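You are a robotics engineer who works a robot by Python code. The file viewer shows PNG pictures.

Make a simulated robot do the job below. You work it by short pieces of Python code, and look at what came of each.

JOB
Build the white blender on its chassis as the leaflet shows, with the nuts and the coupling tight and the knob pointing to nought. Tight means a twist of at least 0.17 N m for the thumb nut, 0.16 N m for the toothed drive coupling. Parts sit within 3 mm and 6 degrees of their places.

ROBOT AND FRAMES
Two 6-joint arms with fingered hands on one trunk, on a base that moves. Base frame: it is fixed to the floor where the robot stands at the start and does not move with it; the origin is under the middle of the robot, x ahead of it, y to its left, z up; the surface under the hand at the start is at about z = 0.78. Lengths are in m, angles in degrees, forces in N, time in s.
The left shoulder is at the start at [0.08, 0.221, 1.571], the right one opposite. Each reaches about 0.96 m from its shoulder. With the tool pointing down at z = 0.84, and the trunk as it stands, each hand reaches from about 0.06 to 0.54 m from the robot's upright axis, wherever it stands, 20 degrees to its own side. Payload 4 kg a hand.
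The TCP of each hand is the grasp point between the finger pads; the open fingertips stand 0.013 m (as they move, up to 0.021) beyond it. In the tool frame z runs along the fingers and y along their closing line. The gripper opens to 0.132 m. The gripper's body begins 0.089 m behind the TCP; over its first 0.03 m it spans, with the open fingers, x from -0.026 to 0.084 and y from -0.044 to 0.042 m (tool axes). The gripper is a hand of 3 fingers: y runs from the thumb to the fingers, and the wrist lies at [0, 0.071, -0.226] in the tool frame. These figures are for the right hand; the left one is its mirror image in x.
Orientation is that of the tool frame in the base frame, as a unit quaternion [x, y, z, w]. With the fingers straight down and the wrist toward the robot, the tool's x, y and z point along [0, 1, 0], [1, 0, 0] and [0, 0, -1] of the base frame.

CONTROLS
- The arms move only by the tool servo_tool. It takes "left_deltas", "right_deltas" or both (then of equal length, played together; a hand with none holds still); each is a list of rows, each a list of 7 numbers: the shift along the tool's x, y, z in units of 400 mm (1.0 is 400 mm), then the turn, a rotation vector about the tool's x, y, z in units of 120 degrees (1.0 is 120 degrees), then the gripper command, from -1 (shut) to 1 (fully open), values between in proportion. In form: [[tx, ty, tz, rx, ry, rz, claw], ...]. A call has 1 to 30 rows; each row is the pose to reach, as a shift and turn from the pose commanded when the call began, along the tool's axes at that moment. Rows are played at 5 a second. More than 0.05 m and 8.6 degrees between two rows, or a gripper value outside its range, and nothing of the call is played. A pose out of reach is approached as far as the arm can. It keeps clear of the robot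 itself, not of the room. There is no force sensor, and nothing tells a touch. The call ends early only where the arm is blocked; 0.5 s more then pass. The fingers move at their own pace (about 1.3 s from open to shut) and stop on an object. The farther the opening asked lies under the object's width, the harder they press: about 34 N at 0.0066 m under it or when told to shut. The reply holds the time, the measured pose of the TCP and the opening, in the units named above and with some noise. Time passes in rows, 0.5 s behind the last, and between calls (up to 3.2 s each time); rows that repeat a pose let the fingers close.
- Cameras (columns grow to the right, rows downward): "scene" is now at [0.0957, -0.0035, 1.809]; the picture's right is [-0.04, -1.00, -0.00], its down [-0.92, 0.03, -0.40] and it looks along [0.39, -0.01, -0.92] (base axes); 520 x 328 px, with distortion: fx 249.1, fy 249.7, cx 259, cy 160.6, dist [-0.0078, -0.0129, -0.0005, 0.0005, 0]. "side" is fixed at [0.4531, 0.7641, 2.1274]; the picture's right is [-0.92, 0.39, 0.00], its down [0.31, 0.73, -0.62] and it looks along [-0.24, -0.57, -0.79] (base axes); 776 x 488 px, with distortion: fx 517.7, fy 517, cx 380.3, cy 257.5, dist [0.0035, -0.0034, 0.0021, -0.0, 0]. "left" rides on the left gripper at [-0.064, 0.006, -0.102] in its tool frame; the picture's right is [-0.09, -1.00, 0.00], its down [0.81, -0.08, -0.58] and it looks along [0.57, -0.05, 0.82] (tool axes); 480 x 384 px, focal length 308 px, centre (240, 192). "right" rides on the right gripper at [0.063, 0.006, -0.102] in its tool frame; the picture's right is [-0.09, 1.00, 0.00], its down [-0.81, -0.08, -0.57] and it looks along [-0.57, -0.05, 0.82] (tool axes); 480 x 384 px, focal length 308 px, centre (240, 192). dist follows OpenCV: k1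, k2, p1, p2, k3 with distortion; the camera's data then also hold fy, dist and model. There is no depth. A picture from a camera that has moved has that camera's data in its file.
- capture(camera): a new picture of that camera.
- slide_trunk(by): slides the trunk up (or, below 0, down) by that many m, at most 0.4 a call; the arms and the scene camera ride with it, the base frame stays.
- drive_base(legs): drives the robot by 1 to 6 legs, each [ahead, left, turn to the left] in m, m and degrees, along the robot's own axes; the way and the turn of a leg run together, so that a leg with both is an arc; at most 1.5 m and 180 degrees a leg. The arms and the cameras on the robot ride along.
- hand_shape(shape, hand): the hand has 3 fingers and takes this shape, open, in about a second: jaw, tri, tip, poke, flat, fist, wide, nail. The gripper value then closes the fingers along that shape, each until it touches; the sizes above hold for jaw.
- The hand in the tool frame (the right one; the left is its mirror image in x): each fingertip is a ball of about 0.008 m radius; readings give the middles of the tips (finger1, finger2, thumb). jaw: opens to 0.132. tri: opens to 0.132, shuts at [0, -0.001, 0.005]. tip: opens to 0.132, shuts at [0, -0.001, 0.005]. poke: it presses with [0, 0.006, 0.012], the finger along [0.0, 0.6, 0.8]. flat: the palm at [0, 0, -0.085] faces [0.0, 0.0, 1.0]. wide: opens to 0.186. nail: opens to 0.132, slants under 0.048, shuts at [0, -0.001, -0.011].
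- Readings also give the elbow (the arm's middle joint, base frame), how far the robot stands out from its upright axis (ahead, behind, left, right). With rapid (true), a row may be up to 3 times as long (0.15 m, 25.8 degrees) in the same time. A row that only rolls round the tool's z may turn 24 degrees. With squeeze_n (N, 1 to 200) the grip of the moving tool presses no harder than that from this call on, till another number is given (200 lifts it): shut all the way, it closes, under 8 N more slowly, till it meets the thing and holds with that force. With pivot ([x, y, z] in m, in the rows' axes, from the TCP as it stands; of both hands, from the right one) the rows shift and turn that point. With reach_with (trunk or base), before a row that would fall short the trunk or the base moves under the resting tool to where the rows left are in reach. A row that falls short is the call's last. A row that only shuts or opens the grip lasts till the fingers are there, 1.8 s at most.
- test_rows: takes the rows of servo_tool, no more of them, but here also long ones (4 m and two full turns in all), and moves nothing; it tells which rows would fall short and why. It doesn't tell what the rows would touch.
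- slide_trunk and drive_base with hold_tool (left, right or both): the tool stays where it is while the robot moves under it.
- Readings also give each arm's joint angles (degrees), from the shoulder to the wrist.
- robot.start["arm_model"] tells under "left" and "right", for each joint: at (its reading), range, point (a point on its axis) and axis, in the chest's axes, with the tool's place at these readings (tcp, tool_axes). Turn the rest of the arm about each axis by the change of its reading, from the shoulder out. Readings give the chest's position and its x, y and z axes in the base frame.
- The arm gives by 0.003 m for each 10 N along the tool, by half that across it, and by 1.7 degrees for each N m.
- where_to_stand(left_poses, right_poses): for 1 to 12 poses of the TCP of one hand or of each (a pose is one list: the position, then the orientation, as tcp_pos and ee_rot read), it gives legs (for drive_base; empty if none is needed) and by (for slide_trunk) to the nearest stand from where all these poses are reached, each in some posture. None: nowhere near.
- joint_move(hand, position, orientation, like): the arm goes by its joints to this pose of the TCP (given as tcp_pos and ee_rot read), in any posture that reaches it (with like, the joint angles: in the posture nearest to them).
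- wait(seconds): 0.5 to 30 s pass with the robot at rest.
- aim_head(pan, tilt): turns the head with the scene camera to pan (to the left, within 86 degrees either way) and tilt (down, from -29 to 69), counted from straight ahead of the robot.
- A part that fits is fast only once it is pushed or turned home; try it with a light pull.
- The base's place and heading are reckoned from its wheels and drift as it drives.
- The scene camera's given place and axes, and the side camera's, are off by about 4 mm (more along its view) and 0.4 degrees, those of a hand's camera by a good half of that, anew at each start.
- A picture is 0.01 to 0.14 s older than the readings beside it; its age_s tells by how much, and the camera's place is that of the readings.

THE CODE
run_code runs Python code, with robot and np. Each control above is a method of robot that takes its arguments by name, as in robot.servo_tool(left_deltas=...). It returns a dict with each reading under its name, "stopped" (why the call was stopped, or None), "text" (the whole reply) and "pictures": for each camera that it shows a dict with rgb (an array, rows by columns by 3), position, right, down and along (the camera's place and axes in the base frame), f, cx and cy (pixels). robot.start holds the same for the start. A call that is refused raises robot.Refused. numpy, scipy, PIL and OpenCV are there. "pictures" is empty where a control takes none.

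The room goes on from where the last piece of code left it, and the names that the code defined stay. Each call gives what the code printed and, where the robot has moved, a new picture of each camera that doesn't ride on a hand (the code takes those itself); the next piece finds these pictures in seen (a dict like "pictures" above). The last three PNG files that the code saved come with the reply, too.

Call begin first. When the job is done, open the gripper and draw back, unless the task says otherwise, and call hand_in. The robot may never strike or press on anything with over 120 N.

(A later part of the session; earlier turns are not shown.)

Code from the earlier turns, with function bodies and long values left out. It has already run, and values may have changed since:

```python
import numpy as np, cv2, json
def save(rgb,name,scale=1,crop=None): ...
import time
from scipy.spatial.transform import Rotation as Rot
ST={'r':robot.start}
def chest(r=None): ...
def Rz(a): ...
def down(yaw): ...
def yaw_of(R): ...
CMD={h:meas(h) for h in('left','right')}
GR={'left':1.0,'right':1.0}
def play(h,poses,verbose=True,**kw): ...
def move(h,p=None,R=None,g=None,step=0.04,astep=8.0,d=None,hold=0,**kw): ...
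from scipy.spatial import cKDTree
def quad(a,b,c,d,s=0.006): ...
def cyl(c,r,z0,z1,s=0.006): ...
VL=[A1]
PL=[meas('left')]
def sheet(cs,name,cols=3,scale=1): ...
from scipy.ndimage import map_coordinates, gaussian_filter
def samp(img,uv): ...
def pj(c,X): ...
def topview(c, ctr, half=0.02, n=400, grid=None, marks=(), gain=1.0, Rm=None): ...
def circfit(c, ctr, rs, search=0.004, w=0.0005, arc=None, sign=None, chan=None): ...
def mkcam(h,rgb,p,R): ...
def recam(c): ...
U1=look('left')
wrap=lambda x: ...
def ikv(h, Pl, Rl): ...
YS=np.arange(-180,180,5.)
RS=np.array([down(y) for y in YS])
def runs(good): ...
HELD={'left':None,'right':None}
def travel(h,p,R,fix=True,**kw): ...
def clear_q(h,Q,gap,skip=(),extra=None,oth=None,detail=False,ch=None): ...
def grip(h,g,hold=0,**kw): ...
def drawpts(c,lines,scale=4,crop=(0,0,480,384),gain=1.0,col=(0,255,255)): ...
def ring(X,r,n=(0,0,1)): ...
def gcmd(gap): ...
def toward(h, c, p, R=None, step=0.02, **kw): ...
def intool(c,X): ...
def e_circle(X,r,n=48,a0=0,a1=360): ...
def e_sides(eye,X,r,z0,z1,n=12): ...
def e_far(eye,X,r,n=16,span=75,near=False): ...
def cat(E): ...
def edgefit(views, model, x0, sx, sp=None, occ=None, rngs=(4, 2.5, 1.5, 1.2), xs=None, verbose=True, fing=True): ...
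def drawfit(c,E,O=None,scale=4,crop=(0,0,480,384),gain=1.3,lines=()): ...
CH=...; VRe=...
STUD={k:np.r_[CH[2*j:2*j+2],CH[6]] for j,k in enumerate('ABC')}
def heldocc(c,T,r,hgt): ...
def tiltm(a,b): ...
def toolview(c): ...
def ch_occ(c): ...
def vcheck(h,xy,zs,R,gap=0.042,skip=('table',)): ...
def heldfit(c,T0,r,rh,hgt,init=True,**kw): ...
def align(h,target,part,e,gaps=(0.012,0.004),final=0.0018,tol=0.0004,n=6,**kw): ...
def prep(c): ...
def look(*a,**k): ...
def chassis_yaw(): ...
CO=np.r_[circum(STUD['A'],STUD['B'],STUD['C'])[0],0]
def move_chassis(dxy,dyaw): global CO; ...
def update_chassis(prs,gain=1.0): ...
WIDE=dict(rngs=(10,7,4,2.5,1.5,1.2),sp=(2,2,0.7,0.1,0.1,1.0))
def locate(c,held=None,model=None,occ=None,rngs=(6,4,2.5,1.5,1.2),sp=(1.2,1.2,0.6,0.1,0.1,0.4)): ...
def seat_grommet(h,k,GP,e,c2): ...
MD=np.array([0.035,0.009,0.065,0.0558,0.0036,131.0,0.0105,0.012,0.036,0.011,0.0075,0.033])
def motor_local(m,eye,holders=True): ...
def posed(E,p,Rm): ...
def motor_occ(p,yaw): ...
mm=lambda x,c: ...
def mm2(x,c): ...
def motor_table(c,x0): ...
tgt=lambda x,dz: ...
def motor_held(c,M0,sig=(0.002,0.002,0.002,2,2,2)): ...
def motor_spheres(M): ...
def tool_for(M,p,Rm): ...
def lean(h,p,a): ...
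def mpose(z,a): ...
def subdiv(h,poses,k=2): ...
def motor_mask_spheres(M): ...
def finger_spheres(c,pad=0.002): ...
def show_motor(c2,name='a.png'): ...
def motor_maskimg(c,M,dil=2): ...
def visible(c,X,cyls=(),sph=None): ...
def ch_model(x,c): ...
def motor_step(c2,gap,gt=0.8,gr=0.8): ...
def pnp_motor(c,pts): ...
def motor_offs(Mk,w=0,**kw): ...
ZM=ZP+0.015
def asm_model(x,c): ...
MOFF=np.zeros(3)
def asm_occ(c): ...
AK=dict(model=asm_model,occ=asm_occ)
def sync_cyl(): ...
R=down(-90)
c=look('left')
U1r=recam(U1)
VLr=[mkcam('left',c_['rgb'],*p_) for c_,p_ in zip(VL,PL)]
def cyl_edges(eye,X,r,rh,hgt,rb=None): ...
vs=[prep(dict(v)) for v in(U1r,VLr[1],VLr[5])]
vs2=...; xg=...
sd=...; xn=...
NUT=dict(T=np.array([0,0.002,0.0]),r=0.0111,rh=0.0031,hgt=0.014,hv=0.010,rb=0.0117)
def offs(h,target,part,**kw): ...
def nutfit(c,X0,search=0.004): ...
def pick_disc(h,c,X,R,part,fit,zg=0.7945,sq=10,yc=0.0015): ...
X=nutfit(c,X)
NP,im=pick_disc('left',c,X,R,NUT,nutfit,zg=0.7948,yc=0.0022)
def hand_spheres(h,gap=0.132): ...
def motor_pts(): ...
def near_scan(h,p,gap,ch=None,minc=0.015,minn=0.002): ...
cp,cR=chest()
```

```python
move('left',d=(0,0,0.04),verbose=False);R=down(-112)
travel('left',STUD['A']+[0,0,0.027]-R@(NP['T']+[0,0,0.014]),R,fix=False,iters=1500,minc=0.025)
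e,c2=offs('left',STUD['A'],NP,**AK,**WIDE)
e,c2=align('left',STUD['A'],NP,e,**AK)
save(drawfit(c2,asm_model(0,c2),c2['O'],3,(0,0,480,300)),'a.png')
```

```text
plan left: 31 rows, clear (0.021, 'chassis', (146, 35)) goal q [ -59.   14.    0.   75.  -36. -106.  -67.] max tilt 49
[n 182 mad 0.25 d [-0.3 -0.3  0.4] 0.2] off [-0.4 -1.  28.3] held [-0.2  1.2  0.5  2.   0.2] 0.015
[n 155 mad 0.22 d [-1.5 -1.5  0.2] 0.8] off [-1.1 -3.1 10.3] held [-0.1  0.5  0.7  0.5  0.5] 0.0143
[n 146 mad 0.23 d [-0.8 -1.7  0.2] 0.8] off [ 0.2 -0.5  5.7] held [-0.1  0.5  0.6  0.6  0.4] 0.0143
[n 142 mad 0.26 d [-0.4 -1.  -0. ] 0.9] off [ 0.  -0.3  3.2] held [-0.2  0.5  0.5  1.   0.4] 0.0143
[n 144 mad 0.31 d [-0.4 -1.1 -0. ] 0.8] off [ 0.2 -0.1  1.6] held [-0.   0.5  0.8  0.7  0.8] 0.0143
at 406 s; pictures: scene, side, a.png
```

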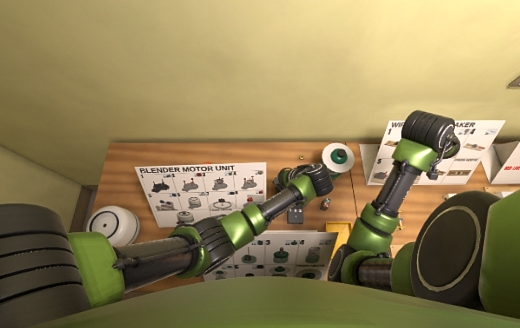

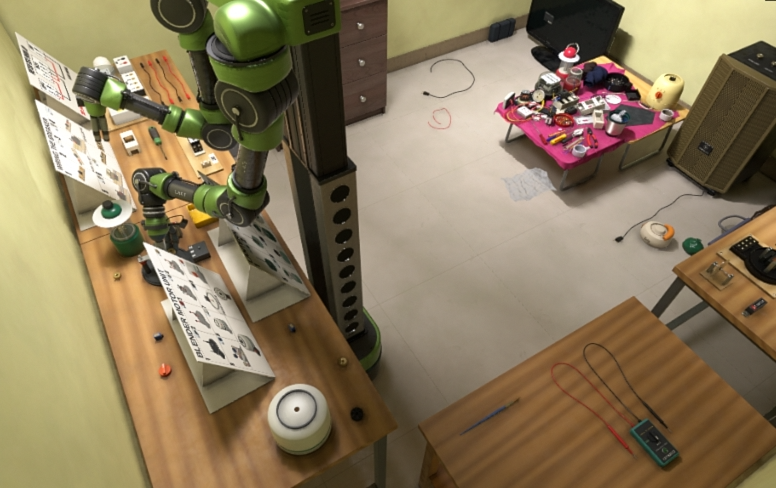

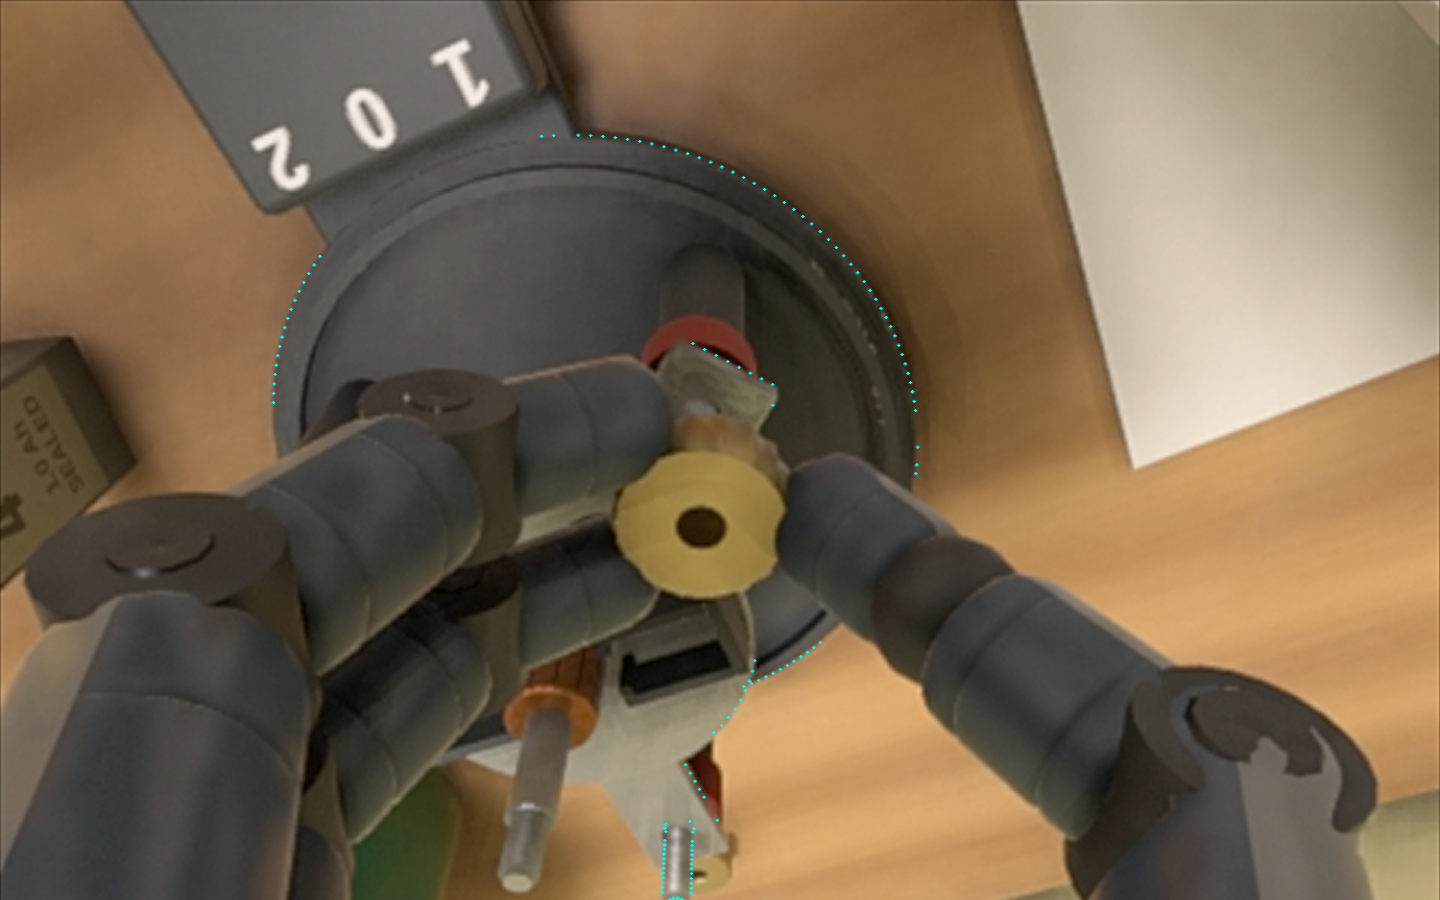

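```python
CO0=np.array([0.6855,-0.4228,0]);Y0=7.36;ZB=0.8118
ctrB=CO0+Rz(Y0)@[-0.11,0,ZB];TV=[topview(v,ctrB,0.035,700,Rm=Rz(Y0)) for v in(VRe[3],VRe[4])]
G_=np.mean([t[...,2].astype(float) for t in TV],0);m=np.zeros(G_.shape,np.uint8);m[70:230,100:600]=G_[70:230,100:600]>(np.percentile(G_[70:230,100:600],97)+np.median(G_[70:230,100:600]))/2
cn,_=cv2.findContours(m,cv2.RETR_LIST,cv2.CHAIN_APPROX_NONE);DX=[];DT=[]
for k in cn:
    k=k[:,0].astype(float)
    if len(k)<120: continue
    k=gaussian_filter(k,(3,0),mode='wrap');L=np.c_[-0.11+0.035-(k[:,1]+.5)*1e-4,0.035-(k[:,0]+.5)*1e-4,np.full(len(k),ZB)];T=np.roll(L,-3,0)-np.roll(L,3,0);DX.append(L[::14]);DT.append((T/np.linalg.norm(T,axis=1)[:,None])[::14])
DIG=(np.vstack(DX),np.vstack(DT));print(len(DIG[0]))
def asm_model(x,c,nuts=()):
    E=[];eye=c['position'];off=MOFF if np.isscalar(x) or len(x)<3 else x
    for j,k in enumerate('ABC'):
        q=CH[2*j:2*j+2];E+=e_sides(eye,q,CH[7],ZM+0.002,CH[6]-0.001,12)+[e_circle(np.r_[q,CH[6]],CH[14],14)]
    return E+[e_circle(np.r_[CH[10:12],CH[13]],CH[12],200)]+posed([DIG],np.r_[CO[:2],0],Rz(chassis_yaw()))+posed(motor_local(MD,None,False),np.r_[CO[:2]+off[:2],ZM],Rz(chassis_yaw()+off[2]))
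def chassis_occ(x,c): return [(x[2*j:2*j+2],x[7]*0.9,x[9],x[6]-0.001) for j in range(3)]+[(x[2*j:2*j+2],x[8]*0.95,0.78,x[9]-0.0005) for j in range(3)]+[(CO+Rz(chassis_yaw())@[-0.092,v,0],0.02,0.78,0.81) for v in(-0.012,0.012)]
def locate(c,held=None,model=None,occ=None,rngs=(6,4,2.5,1.5,1.2),sp=(1.2,1.2,0.6,0.1,0.1,0.5),quiet=False):
    model=model or asm_model;occ=occ or asm_occ
    x,(c2,),O,_=edgefit([c],model,MOFF,[4e-4,4e-4,0.4],sp=sp,occ=lambda x,c:occ(c)+(heldocc(c,*held) if held else []),rngs=rngs,verbose=False);c2['O']=O[0];c2['raw']=c;c2['moff']=x
    q,nn,ok=O[0];r=((pj(c2,cat(model(x,c2))[0])-q)*nn).sum(1)[ok]
    if not quiet: print('[n %d mad %.2f d %s %.1f m %s]'%(ok.sum(),np.median(np.abs(r)),np.round((c2['tp']-c['tp'])*1000,1),np.degrees(Rot.from_matrix(c2['tR']@c['tR'].T).as_rotvec()[2]),np.round(x*[1000,1000,1],1)),end='')
    return c2
e,c2=offs('left',STUD['A'],NP)
save(drawfit(c2,asm_model(c2['moff'],c2),c2['O'],3,(0,0,480,320)),'a.png');save(np.hstack(TV),'b.png',0.7)
```

```text
78
[n 214 mad 0.31 d [ 0.6 -0.5 -0.5] 0.3 m [ 0.3 -0.  -1. ]] off [1.3 0.4 1.1] held [-0.1  0.5  0.7  0.7  0.8] 0.0143
at 407 s; pictures: scene, side, a.png, b.png
```

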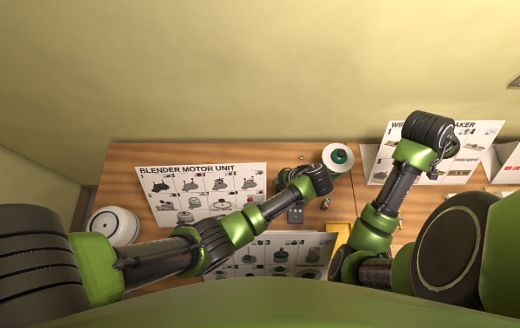

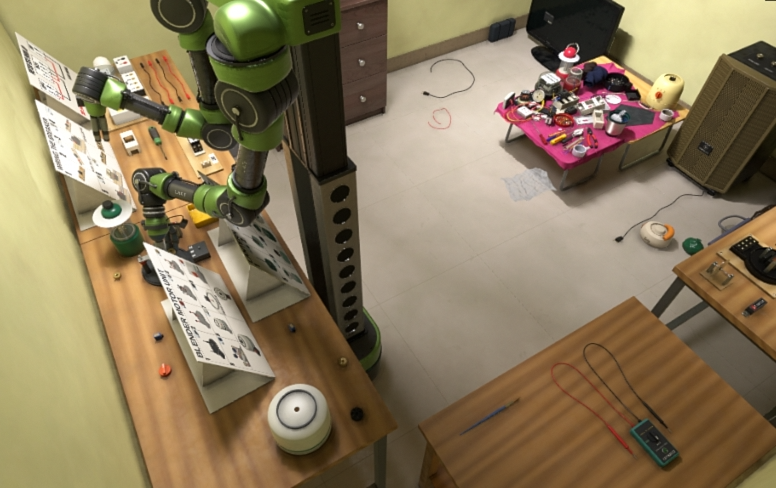

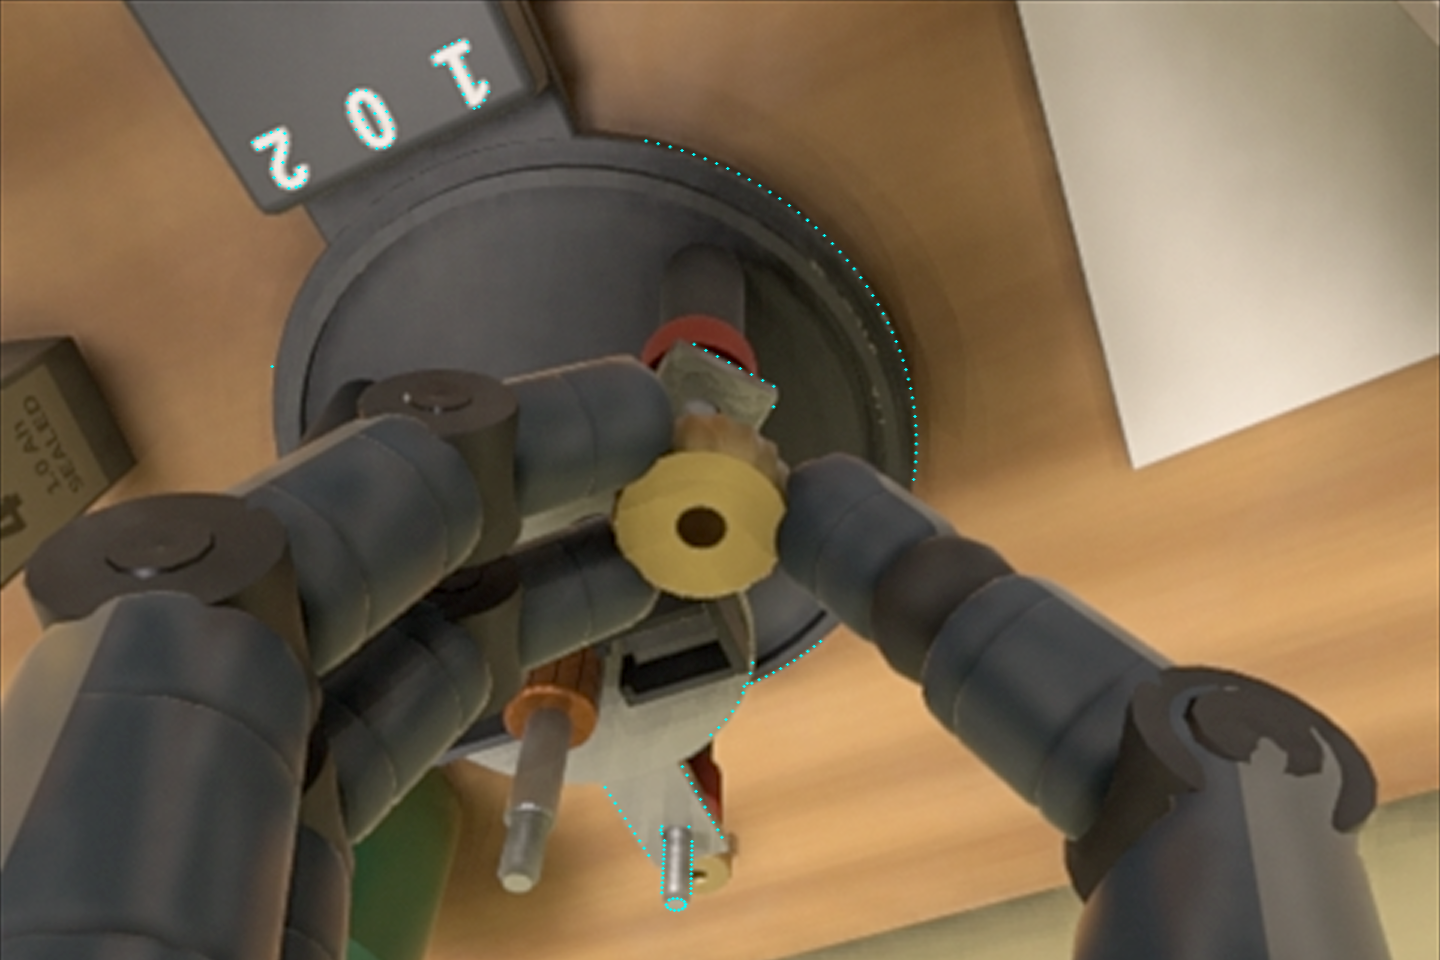

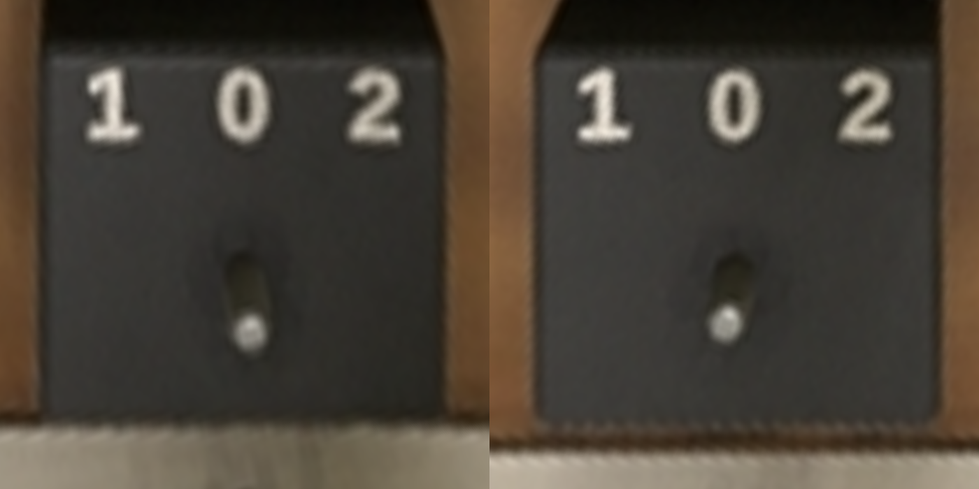

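```python
craw=c2['raw'];hx=c2['held'];Bt=hx[:3]+tiltm(*hx[3:])@[0,0,0.014]
for sp in((1.2,1.2,0.6,0.1,0.1,0.5),(2,2,2,0.1,0.1,1),(3,3,3,0.6,0.6,1)):
  for rg in((6,4,2.5,1.5,1.2),(8,6,5,4,3,3,2,2,1.5)):
    c3=locate(craw,(hx[:3],0.0117,0.014),sp=sp,rngs=rg);print(np.round(np.degrees(Rot.from_matrix(c3['tR']@craw['tR'].T).as_rotvec()),2),np.round((c3['tp']+c3['tR']@Bt-STUD['A'])*1000,1))
X,T=cat(asm_model(c3['moff'],c3));q,nn,ok=c3['O'];im=drawfit(c3,asm_model(c3['moff'],c3),None,3,(0,0,480,320));save(im,'a.png')
```

```text
[n 214 mad 0.31 d [ 0.6 -0.5 -0.5] 0.3 m [ 0.3 -0.  -1. ]][ 0.1  -0.03  0.35] [1.3 0.4 1.1]
[n 246 mad 0.38 d [ 0.7 -0.5 -0.4] 0.3 m [ 0.5  0.  -1.1]][0.05 0.03 0.3 ] [1.3 0.5 1.2]
[n 214 mad 0.31 d [ 0.6 -0.5 -0.6] 0.4 m [ 0.3  0.  -1. ]][ 0.1  -0.04  0.35] [1.2 0.4 1.1]
[n 249 mad 0.40 d [ 0.7 -0.5 -0.5] 0.3 m [ 0.5  0.  -1.1]][0.06 0.02 0.31] [1.3 0.5 1.2]
[n 232 mad 0.32 d [ 2.3 -0.2 -0.2] 0.0 m [ 1.1 -0.1 -0.9]][-0.1   1.04  0.01] [2.7 0.7 1.4]
[n 237 mad 0.31 d [ 2.1 -0.1 -1.2] 0.1 m [ 0.5 -0.1 -0.5]][-0.31  0.96  0.07] [2.5 0.8 0.5]
at 407 s; pictures: a.png
```

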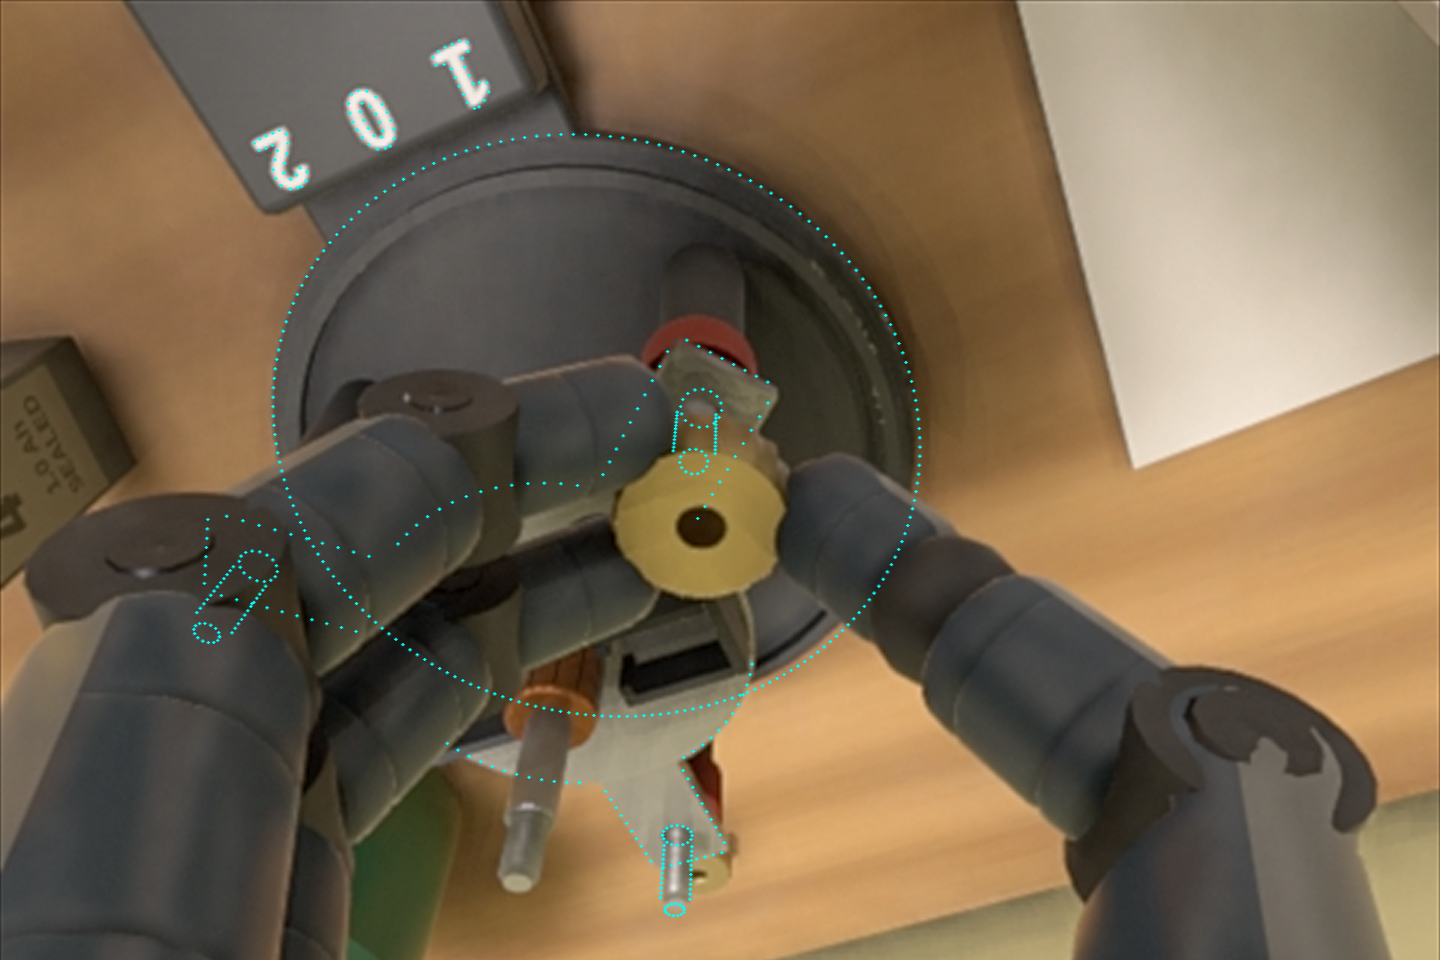

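```python
move('left',d=(-0.0008,-0.0003,0),verbose=False);e,c2=offs('left',STUD['A'],NP)
for i in range(4):
    move('left',d=np.r_[-0.4*np.clip(e[:2]-[0.0005,0.0002],-0.001,0.001),-0.0015],verbose=False);e,c2=offs('left',STUD['A'],NP);print('      cmd z',round(CMD['left'][0][2],4),'read',c2['raw']['tp'])
    if abs(c2['held'][3:]).max()>4 or c2['held'][2]<-0.0005: print('shifted');break
save(c2['im'],'a.png')
```

```text
[n 225 mad 0.28 d [ 0.9 -0.1 -0.5] 0.3 m [ 0.3 -0.  -1. ]] off [ 1.2 -0.3  1.6] held [-0.1  0.5  0.6  1.1  0.6] 0.0143
[n 214 mad 0.29 d [ 0.1 -0.6 -0.6] 0.3 m [ 0.4  0.1 -1. ]] off [ 1.1 -0.1 -0.4] held [-0.1  0.5  0.7  1.   0.8] 0.0143
      cmd z 0.8904 read [ 0.6456 -0.3883  0.8917]
[n 209 mad 0.28 d [-0.  -0.4 -0.8] 0.3 m [ 0.2  0.  -1.1]] off [ 0.   0.7 -1.6] held [-0.2  0.5  0.4  0.5  1.1] 0.0144
      cmd z 0.8889 read [ 0.6446 -0.3876  0.8904]
[n 219 mad 0.32 d [ 0.9 -0.8 -1.3] 0.3 m [ 0.2 -0.  -1.1]] off [ 0.3  0.9 -1.8] held [-0.1  0.5  0.1  0.6  1.6] 0.0143
      cmd z 0.8874 read [ 0.6438 -0.387   0.8904]
[n 214 mad 0.30 d [ 0.9 -0.8 -1.3] 0.3 m [ 0.2 -0.1 -1.1]] off [ 0.7  0.7 -2.2] held [ 0.   0.3 -0.   0.2  2. ] 0.015
      cmd z 0.8859 read [ 0.6439 -0.3872  0.8899]
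at 412 s; pictures: scene, side, a.png
```

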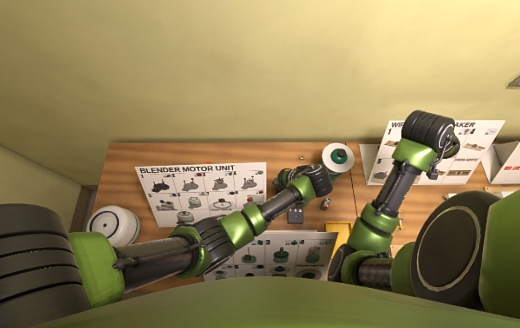

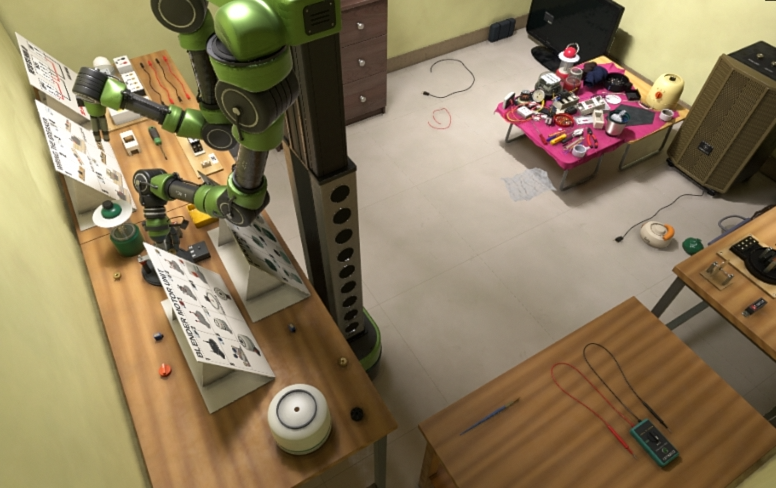

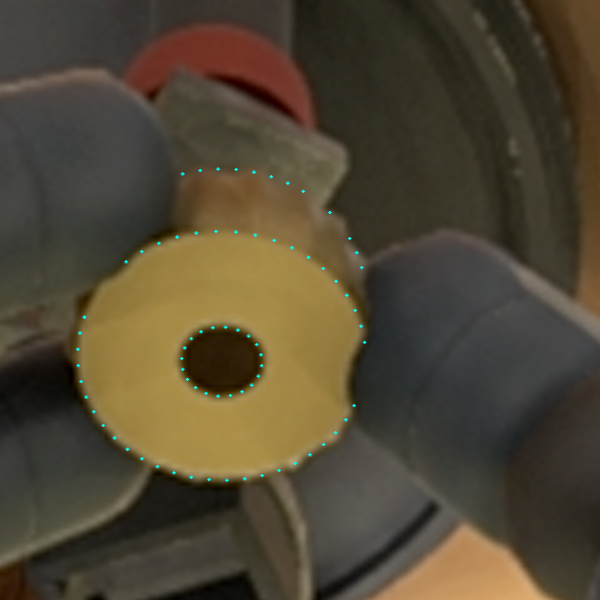

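```python
def turn(h,deg,piv,d=(0,0,0),g=None,astep=8.0,hold=0,**kw):
    p0,R0_=CMD[h];c0=p0+R0_@np.array(piv);n=max(1,int(np.ceil(abs(deg)/astep)));g=GR[h] if g is None else g
    ps=[(c0+np.array(d)*k/n+Rz(deg*k/n)@(p0-c0),Rz(deg*k/n)@R0_,g) for k in range(1,n+1)]
    return play(h,ps+[ps[-1]]*hold,verbose=False,**kw)
def rep(h,k,part):
    e,c2=offs(h,STUD[k],part);c=c2['raw'];B=c['tp']+c['tR']@c2['held'][:3];print('      yaw %.1f cmd %.1f'%(yaw_of(c['tR']),yaw_of(CMD[h][1])),'nut by readings',np.round((B-STUD[k]-[0,0,0.014])*1000,1),'cmd-read z %.1f'%((CMD[h][0][2]-c['tp'][2])*1000));return e,c2
PV=np.array([0,0.0004,0]);NP['T']=c2['held'][:3]
move('left',d=(0,0,0.0012),verbose=False)
turn('left',18,PV);e,c2=rep('left','A',NP)
for i in range(3):
    turn('left',-19,PV);e,c2=rep('left','A',NP)
save(drawfit(c2,asm_model(c2['moff'],c2),c2['O'],3,(0,0,480,320)),'a.png')
```

```text
[n 192 mad 0.27 d [0.2 0.2 0.1] 0.3 m [ 0.  -0.4  0.8]] off [ 0.4  0.9 -2.3] held [-0.2  0.7  0.2  0.1 -0.6] 0.015
      yaw -93.9 cmd -94.0 nut by readings [ 0.4  0.7 -2.5] cmd-read z -1.4
[n 217 mad 0.33 d [ 0.3 -1.4 -0.7] 0.3 m [ 0.1 -0.1 -1.1]] off [ 1.2  0.2 -4. ] held [-0.2  0.6  0.2  1.1  1.4] 0.015
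      yaw -113.0 cmd -113.0 nut by readings [ 0.5  1.4 -3.3] cmd-read z -0.6
[n 221 mad 0.33 d [-0.  -1.3 -0.5] 0.5 m [ 1.5 -0.7 -0.4]] off [ 0.6 -0.2 -4. ] held [-0.3  0.6  0.1  1.2  0.8] 0.015
      yaw -132.0 cmd -132.0 nut by readings [ 0.3  0.9 -3.5] cmd-read z -0.3
[n 137 mad 0.22 d [-0.2 -1.2 -0.2] 0.4 m [-0.  -0.  -0.1]] off [ 0.1 -0.1 -3.6] held [-0.3  0.6  0.2  0.2  0.6] 0.015
      yaw -150.9 cmd -151.0 nut by readings [ 0.   1.1 -3.4] cmd-read z -0.5
at 419 s; pictures: scene, side, a.png
```

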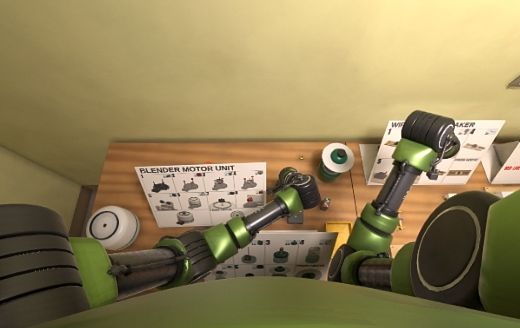

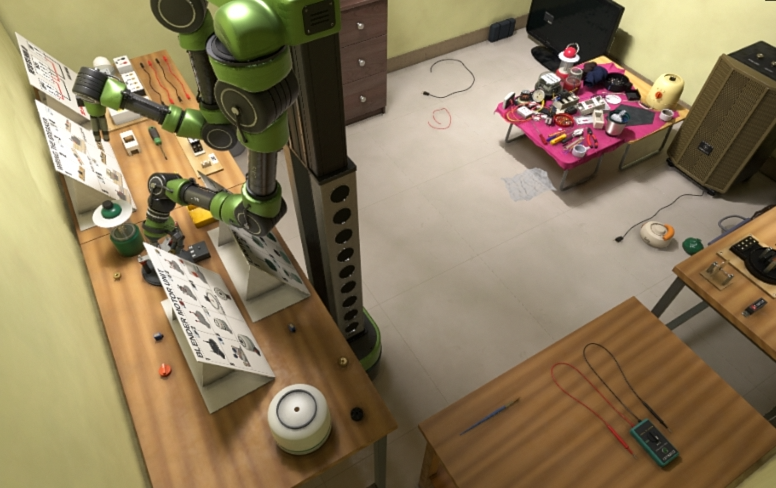

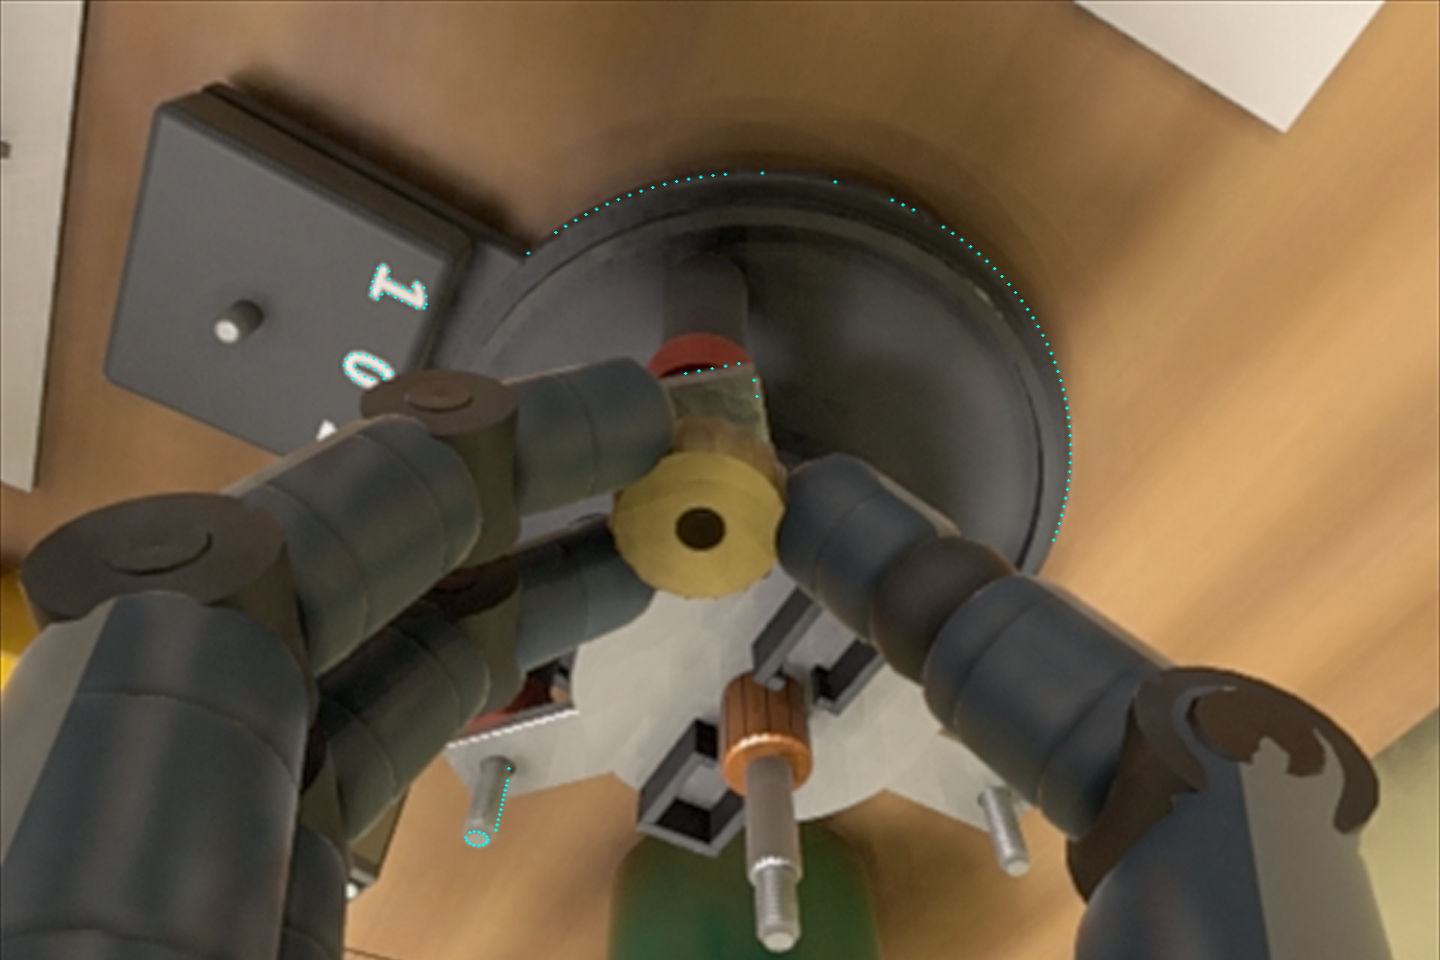

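```python
move('left',d=(0,0,0.003),step=0.001,verbose=False);e,c2=rep('left','A',NP)
move('left',d=(0,0,-0.003),step=0.001,verbose=False);e,c2=rep('left','A',NP)
move('left',d=(0,0,-0.002),step=0.001,verbose=False);e,c2=rep('left','A',NP)
```

```text
[n 145 mad 0.22 d [ 0.6 -1.4 -0.5] 0.4 m [ 0.3  0.2 -0.4]] off [-0.7 -0.2 -0.1] held [-0.5  0.7 -0.1  0.1 -2.3] 0.015
      yaw -151.0 cmd -151.0 nut by readings [-1.1  0.6  0.4] cmd-read z -0.9
[n 135 mad 0.19 d [-0.5 -0.6 -0.5] 0.5 m [-0.1  0.  -0. ]] off [-0.3 -0.3 -3.9] held [-0.3  0.6  0.1  0.4  0. ] 0.015
      yaw -151.0 cmd -151.0 nut by readings [ 0.   0.1 -3.4] cmd-read z -0.4
[n 128 mad 0.20 d [-0.4 -0.7 -0.2] 0.4 m [ 0.  0. -0.]] off [-0.2 -0.4 -4.9] held [-0.2  0.6  0.2  0.2 -0.1] 0.0148
      yaw -150.9 cmd -151.0 nut by readings [ 0.1  0.1 -4.7] cmd-read z -1.1
at 423 s; pictures: scene, side
```

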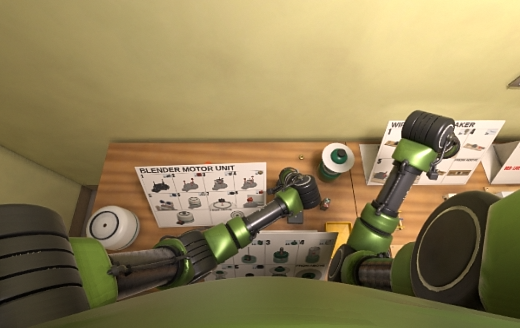

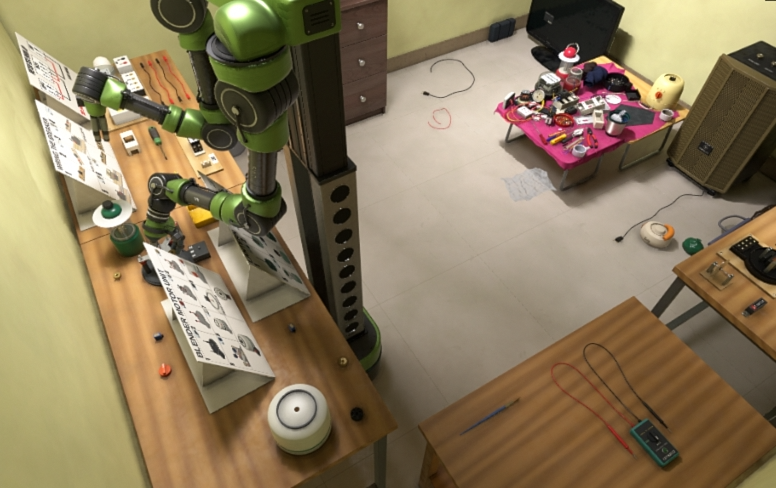

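```python
def slide_until(h,k,part,e,n=8,st=0.002,stop=-0.0195):
    z0=CMD[h][0][2];e0=e[2]
    for i in range(n):
        move(h,d=(0,0,-st),step=0.001,verbose=False);e,c2=rep(h,k,part)
        lag=(e[2]-e0)-(CMD[h][0][2]-z0);print('      lag %.1f'%(lag*1000))
        if lag>0.0022 or e[2]<stop: break
    return e,c2
NP['init']=False
e,c2=slide_until('left','A',NP,e);save(c2['im'],'a.png')
```

```text
[n 149 mad 0.21 d [ 0.2 -0.9 -0.3] 0.5 m [ 0.8 -1.1  0.5]] off [-0.5 -0.7 -7.1] held [-0.5  0.7  0.3 -0.3  1.6] 0.015
      yaw -150.9 cmd -151.0 nut by readings [-0.9  0.5 -6.8] cmd-read z -1.2
      lag -0.2
[n 159 mad 0.20 d [-0.9 -0.9 -0.2] 0.6 m [ 1.1 -1.3  0.1]] off [-0.5 -0.8 -9. ] held [-0.5  0.7  0.2 -0.4  1.3] 0.0149
      yaw -151.0 cmd -151.0 nut by readings [ 0.2  0.4 -8.8] cmd-read z -1.1
      lag -0.1
[n 146 mad 0.20 d [-0.3 -1.3 -0.6] 0.5 m [ 0.8 -1.1  0.5]] off [ -0.3  -0.5 -11. ] held [-0.   0.9  0.3  0.5  0.9] 0.015
      yaw -150.9 cmd -151.0 nut by readings [ -0.3   0.9 -10.4] cmd-read z -1.5
      lag -0.1
[n 182 mad 0.28 d [ 0.1 -0.9 -0.2] 0.5 m [ 1.2 -1.6 -0.2]] off [ -0.3  -0.6 -13.8] held [ 0.2  0.7  0.4 -0.1 -0.7] 0.0148
      yaw -150.9 cmd -151.0 nut by readings [ -0.4   0.1 -13.6] cmd-read z -0.5
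      lag -0.9
[n 165 mad 0.22 d [ 0.4 -0.5 -0.4] 0.4 m [ 0.5 -0.9  0.9]] off [ -0.3  -0.6 -15.5] held [-0.1  0.6  0.  -1.6 -1.5] 0.0151
      yaw -150.9 cmd -151.0 nut by readings [ -0.3  -0.3 -15.1] cmd-read z -0.6
      lag -0.6
[n 177 mad 0.25 d [ 0.1 -0.7 -0.6] 0.6 m [ 1.2 -1.6 -0.2]] off [  0.1  -1.2 -16.1] held [ 0.3  0.5 -0.1 -1.5 -0.3] 0.0152
      yaw -151.0 cmd -151.0 nut by readings [  0.2  -0.5 -15.6] cmd-read z -2.1
      lag 0.8
[n 173 mad 0.22 d [ 0.3 -0.5 -0.9] 0.4 m [ 1.3 -1.6 -0.2]] off [  0.3  -1.4 -16.6] held [ 0.4  0.6 -0.3 -1.1  0.1] 0.0146
      yaw -150.9 cmd -151.0 nut by readings [  0.1  -0.8 -15.6] cmd-read z -3.8
      lag 2.3
at 431 s; pictures: scene, side, a.png
```

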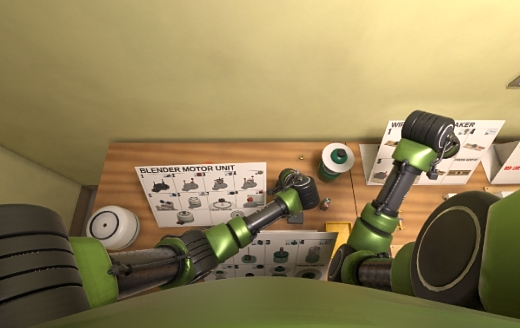

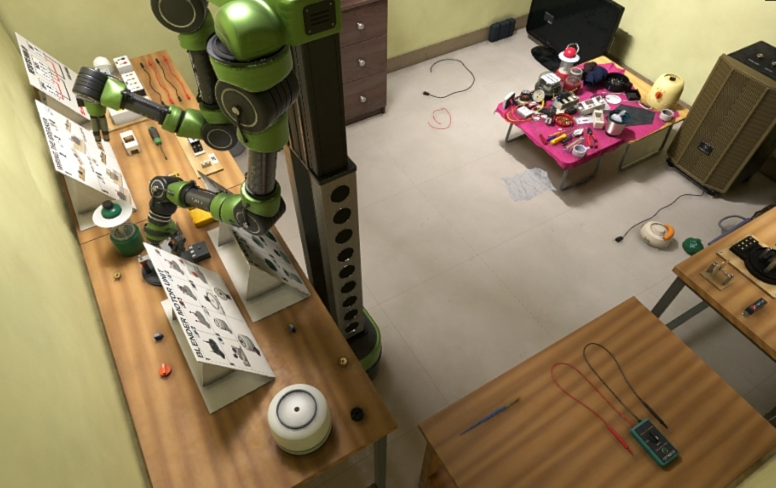

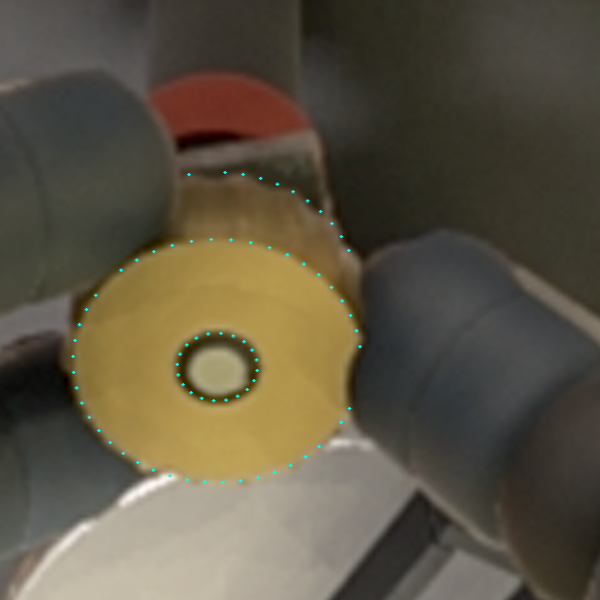

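```python
def nutstate(h,T0,hp0,c=None,w=0.5,search=0.003):
    # nut top centre in the tool frame and how far the stud tip stands above it
    c=c or look(h,w=w);tc=prep(toolview(c));sp_=finger_spheres(tc,-0.0005)[[0,1,2,18,19,20,36,37,38]];tc2={k:v for k,v in tc.items() if k!='tips'}
    best=None
    for dx in(0,-0.0012,0.0012):
      for dy in(0,-0.0012,0.0012):
        T=np.array(T0)+[dx,dy,0];E0=[e_circle(T,0.0111,60),e_far(tc['position'],T+[0,0,0.010],0.0117,20,70,near=True)];keep=visible(tc,cat(E0)[0],(),sp_)
        def model(x,c):
            X,Tn=cat([e_circle(x,0.0111,60),e_far(c['position'],x+[0,0,0.010],0.0117,20,70,near=True)]);return [(X[keep],Tn[keep])]
        x,_,O,sd=edgefit([tc2],model,T,[0.002,0.002,0.0006],rngs=(3,1.5),verbose=False);n=O[0][2].sum()
        if best is None or n>best[0]: best=(n,x,keep)
        if n>0.85*keep.sum(): break
      if best[0]>0.85*best[2].sum(): break
    x=best[1];sc=[]
    for hp in np.arange(hp0-0.003,hp0+0.003,0.0001):
        X,s=circfit_score(tc,x-[0,0,hp]);sc.append((s,hp))
    hp=max(sc)[1]
    im=drawpts(tc,[ring(x,0.0111),ring(x-[0,0,hp],0.002)],3,(190,105,310,225),1.2)
    return x,hp,c,im
def circfit_score(c,X):
    a=np.linspace(0,2*np.pi,32,endpoint=False);U=np.c_[np.cos(a),np.sin(a),0*a];best=0
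    for dy in(-0.0004,-0.0002,0,0.0002,0.0004):
        Y=X+[0,dy,0];d=samp(c['sm'],pj(c,Y+U*0.0025))-samp(c['sm'],pj(c,Y+U*0.0016));best=max(best,np.sqrt(np.linalg.norm(d,axis=-1)).mean())
    return X,best
NS={}
def stroke(h,k,y0,y1,sq=10,push=0.001,yc=0.0015,gopen=0.028,ims=None,loc=True):
    S=NS[k];pv=np.array([0,yc,0])
    grip(h,gcmd(gopen));turn(h,wrap(y0-yaw_of(CMD[h][1])),pv,d=(0,0,S.get('push',0)))
    for i in range(3):
        T,hp,c,im=nutstate(h,[0,yc,S.get('tz',0)],S['hp']);e=T-[0,yc,-0.0005];S['tz']=T[2]
        if np.linalg.norm(e[:2])<0.0009 and abs(e[2])<0.0012: break
        move(h,d=CMD[h][1]@(0.7*e),verbose=False);S['tz']=T[2]-0.7*e[2]
    S['hp']=hp;grip(h,-1,hold=1,squeeze_n=sq)
    turn(h,wrap(y1-y0) if abs(y1-y0)>180 else y1-y0,np.r_[T[:2],0],d=(0,0,-push));S['push']=push
    T2,hp2,c,im2=nutstate(h,T,hp);S['hp']=hp2;S['n']=S.get('n',0)+abs(y1-y0);S['tz']=T2[2]-push
    s=f"{k} turned {S['n']} before T {np.round(T*1000,1)} tip {hp*1000:.1f} after T {np.round(T2*1000,1)} tip {hp2*1000:.1f} z {(c['tp']+c['tR']@T2)[2]:.4f} gap {ST['r'][h+'_finger_gap']} yawlag {wrap(yaw_of(c['tR'])-yaw_of(CMD[h][1])):.2f}"
    if loc:
        c2=locate(c,(T2,0.0117,0.014),quiet=True,**WIDE);S['c2']=c2;s+=f" chassis d {np.round((c['tp']-c2['tp'])[:2]*1000,1)} {np.degrees(Rot.from_matrix(c['tR']@c2['tR'].T).as_rotvec()[2]):.1f} zc {(c2['tp']+c2['tR']@T2)[2]:.4f}"
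    print(s)
    if ims is not None: ims+=[im,im2]
NS['A']=dict(hp=0.001,push=0.003,tz=-0.0003);ims=[]
for i in range(2): stroke('left','A',-88,-150,ims=ims)
sheet(ims,'a.png',4)
```

```text
A turned 62 before T [-0.3  2.1 -0.3] tip 0.2 after T [-0.3  1.9 -0.2] tip 0.9 z 0.8756 gap 0.0158 yawlag -0.08 chassis d [0.7 0.9] -0.6 zc 0.8749
A turned 124 before T [-0.3  1.6 -1. ] tip 0.3 after T [ 0.   2.1 -0.7] tip 0.8 z 0.8749 gap 0.015 yawlag -0.01 chassis d [-0.2  0.7] -0.4 zc 0.8749
at 448 s; pictures: scene, side, a.png
```

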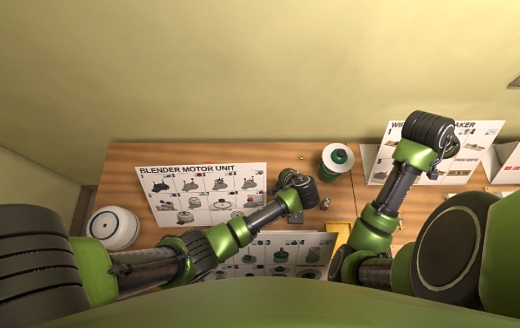

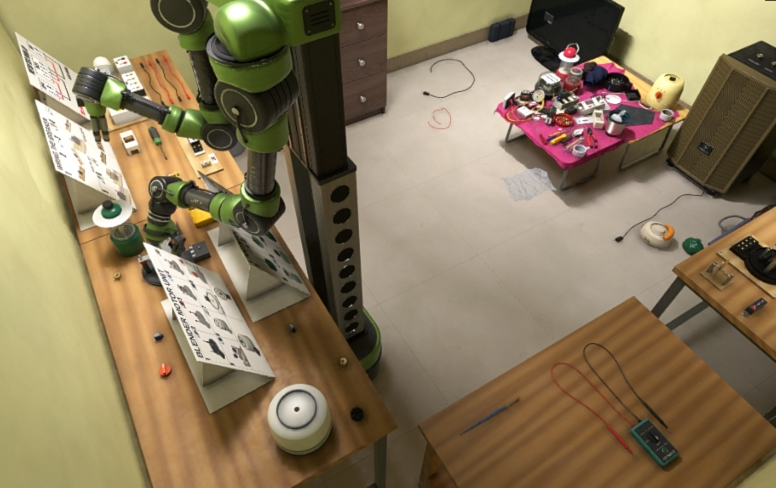

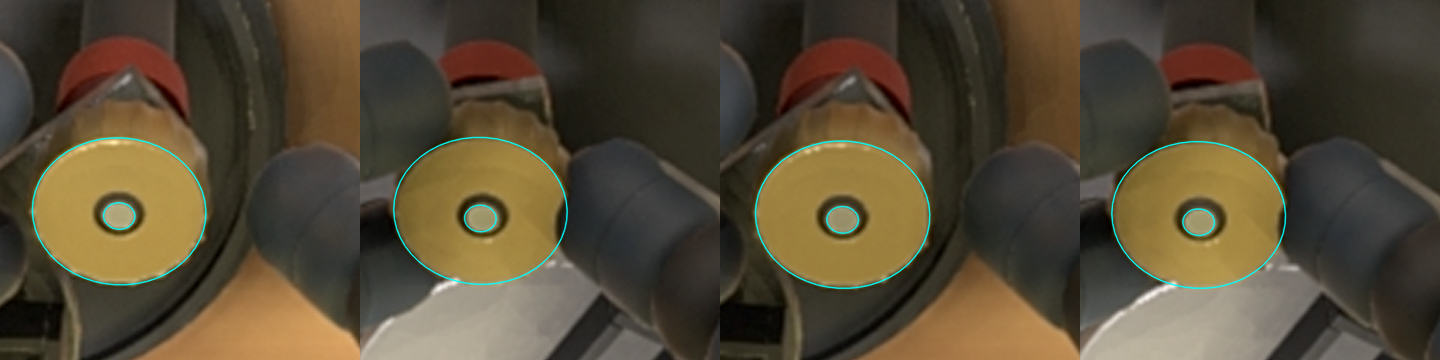

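```python
ims=[];t0_=time.time()
for i in range(6):
    stroke('left','A',-88,-150,ims=ims)
    c2=NS['A']['c2']
    if abs(np.degrees(Rot.from_matrix(c2['raw']['tR']@c2['tR'].T).as_rotvec()[2]))>2: break
sheet(ims,'a.png',4);print(time.time()-t0_)
```

```text
A turned 186 before T [-0.1  1.9 -0.4] tip 0.6 after T [-0.1  2.1 -0.5] tip 1.1 z 0.8746 gap 0.0139 yawlag 0.38 chassis d [-0.6  0.7] -0.3 zc 0.8745
A turned 248 before T [-0.5  1.5 -1. ] tip 0.6 after T [-0.3  2.2 -0.8] tip 1.1 z 0.8754 gap 0.0129 yawlag -0.00 chassis d [-0.6  0.2] -0.2 zc 0.8745
A turned 310 before T [ 0.2  0.8 -0.7] tip 0.8 after T [ 0.5  1.5 -0.6] tip 1.4 z 0.8749 gap 0.0147 yawlag -0.03 chassis d [-0.8  0.6] -0.4 zc 0.8743
A turned 372 before T [ 0.   1.6 -0.9] tip 1.0 after T [-0.3  2.  -0.5] tip 1.4 z 0.8746 gap 0.0137 yawlag -0.08 chassis d [-0.5  0.5] -0.2 zc 0.8745
A turned 434 before T [0.3 1.6 0.6] tip 1.0 after T [0.9 1.9 1. ] tip 1.6 z 0.8747 gap 0.0129 yawlag 0.10 chassis d [-0.7  0.9] -0.1 zc 0.8738
A turned 496 before T [0.4 1.3 0.5] tip 1.2 after T [0.7 2.3 0.1] tip 1.7 z 0.8741 gap 0.0124 yawlag -0.06 chassis d [-0.1  0.5] -0.1 zc 0.8736
143.89791297912598
at 498 s; pictures: scene, side, a.png
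```

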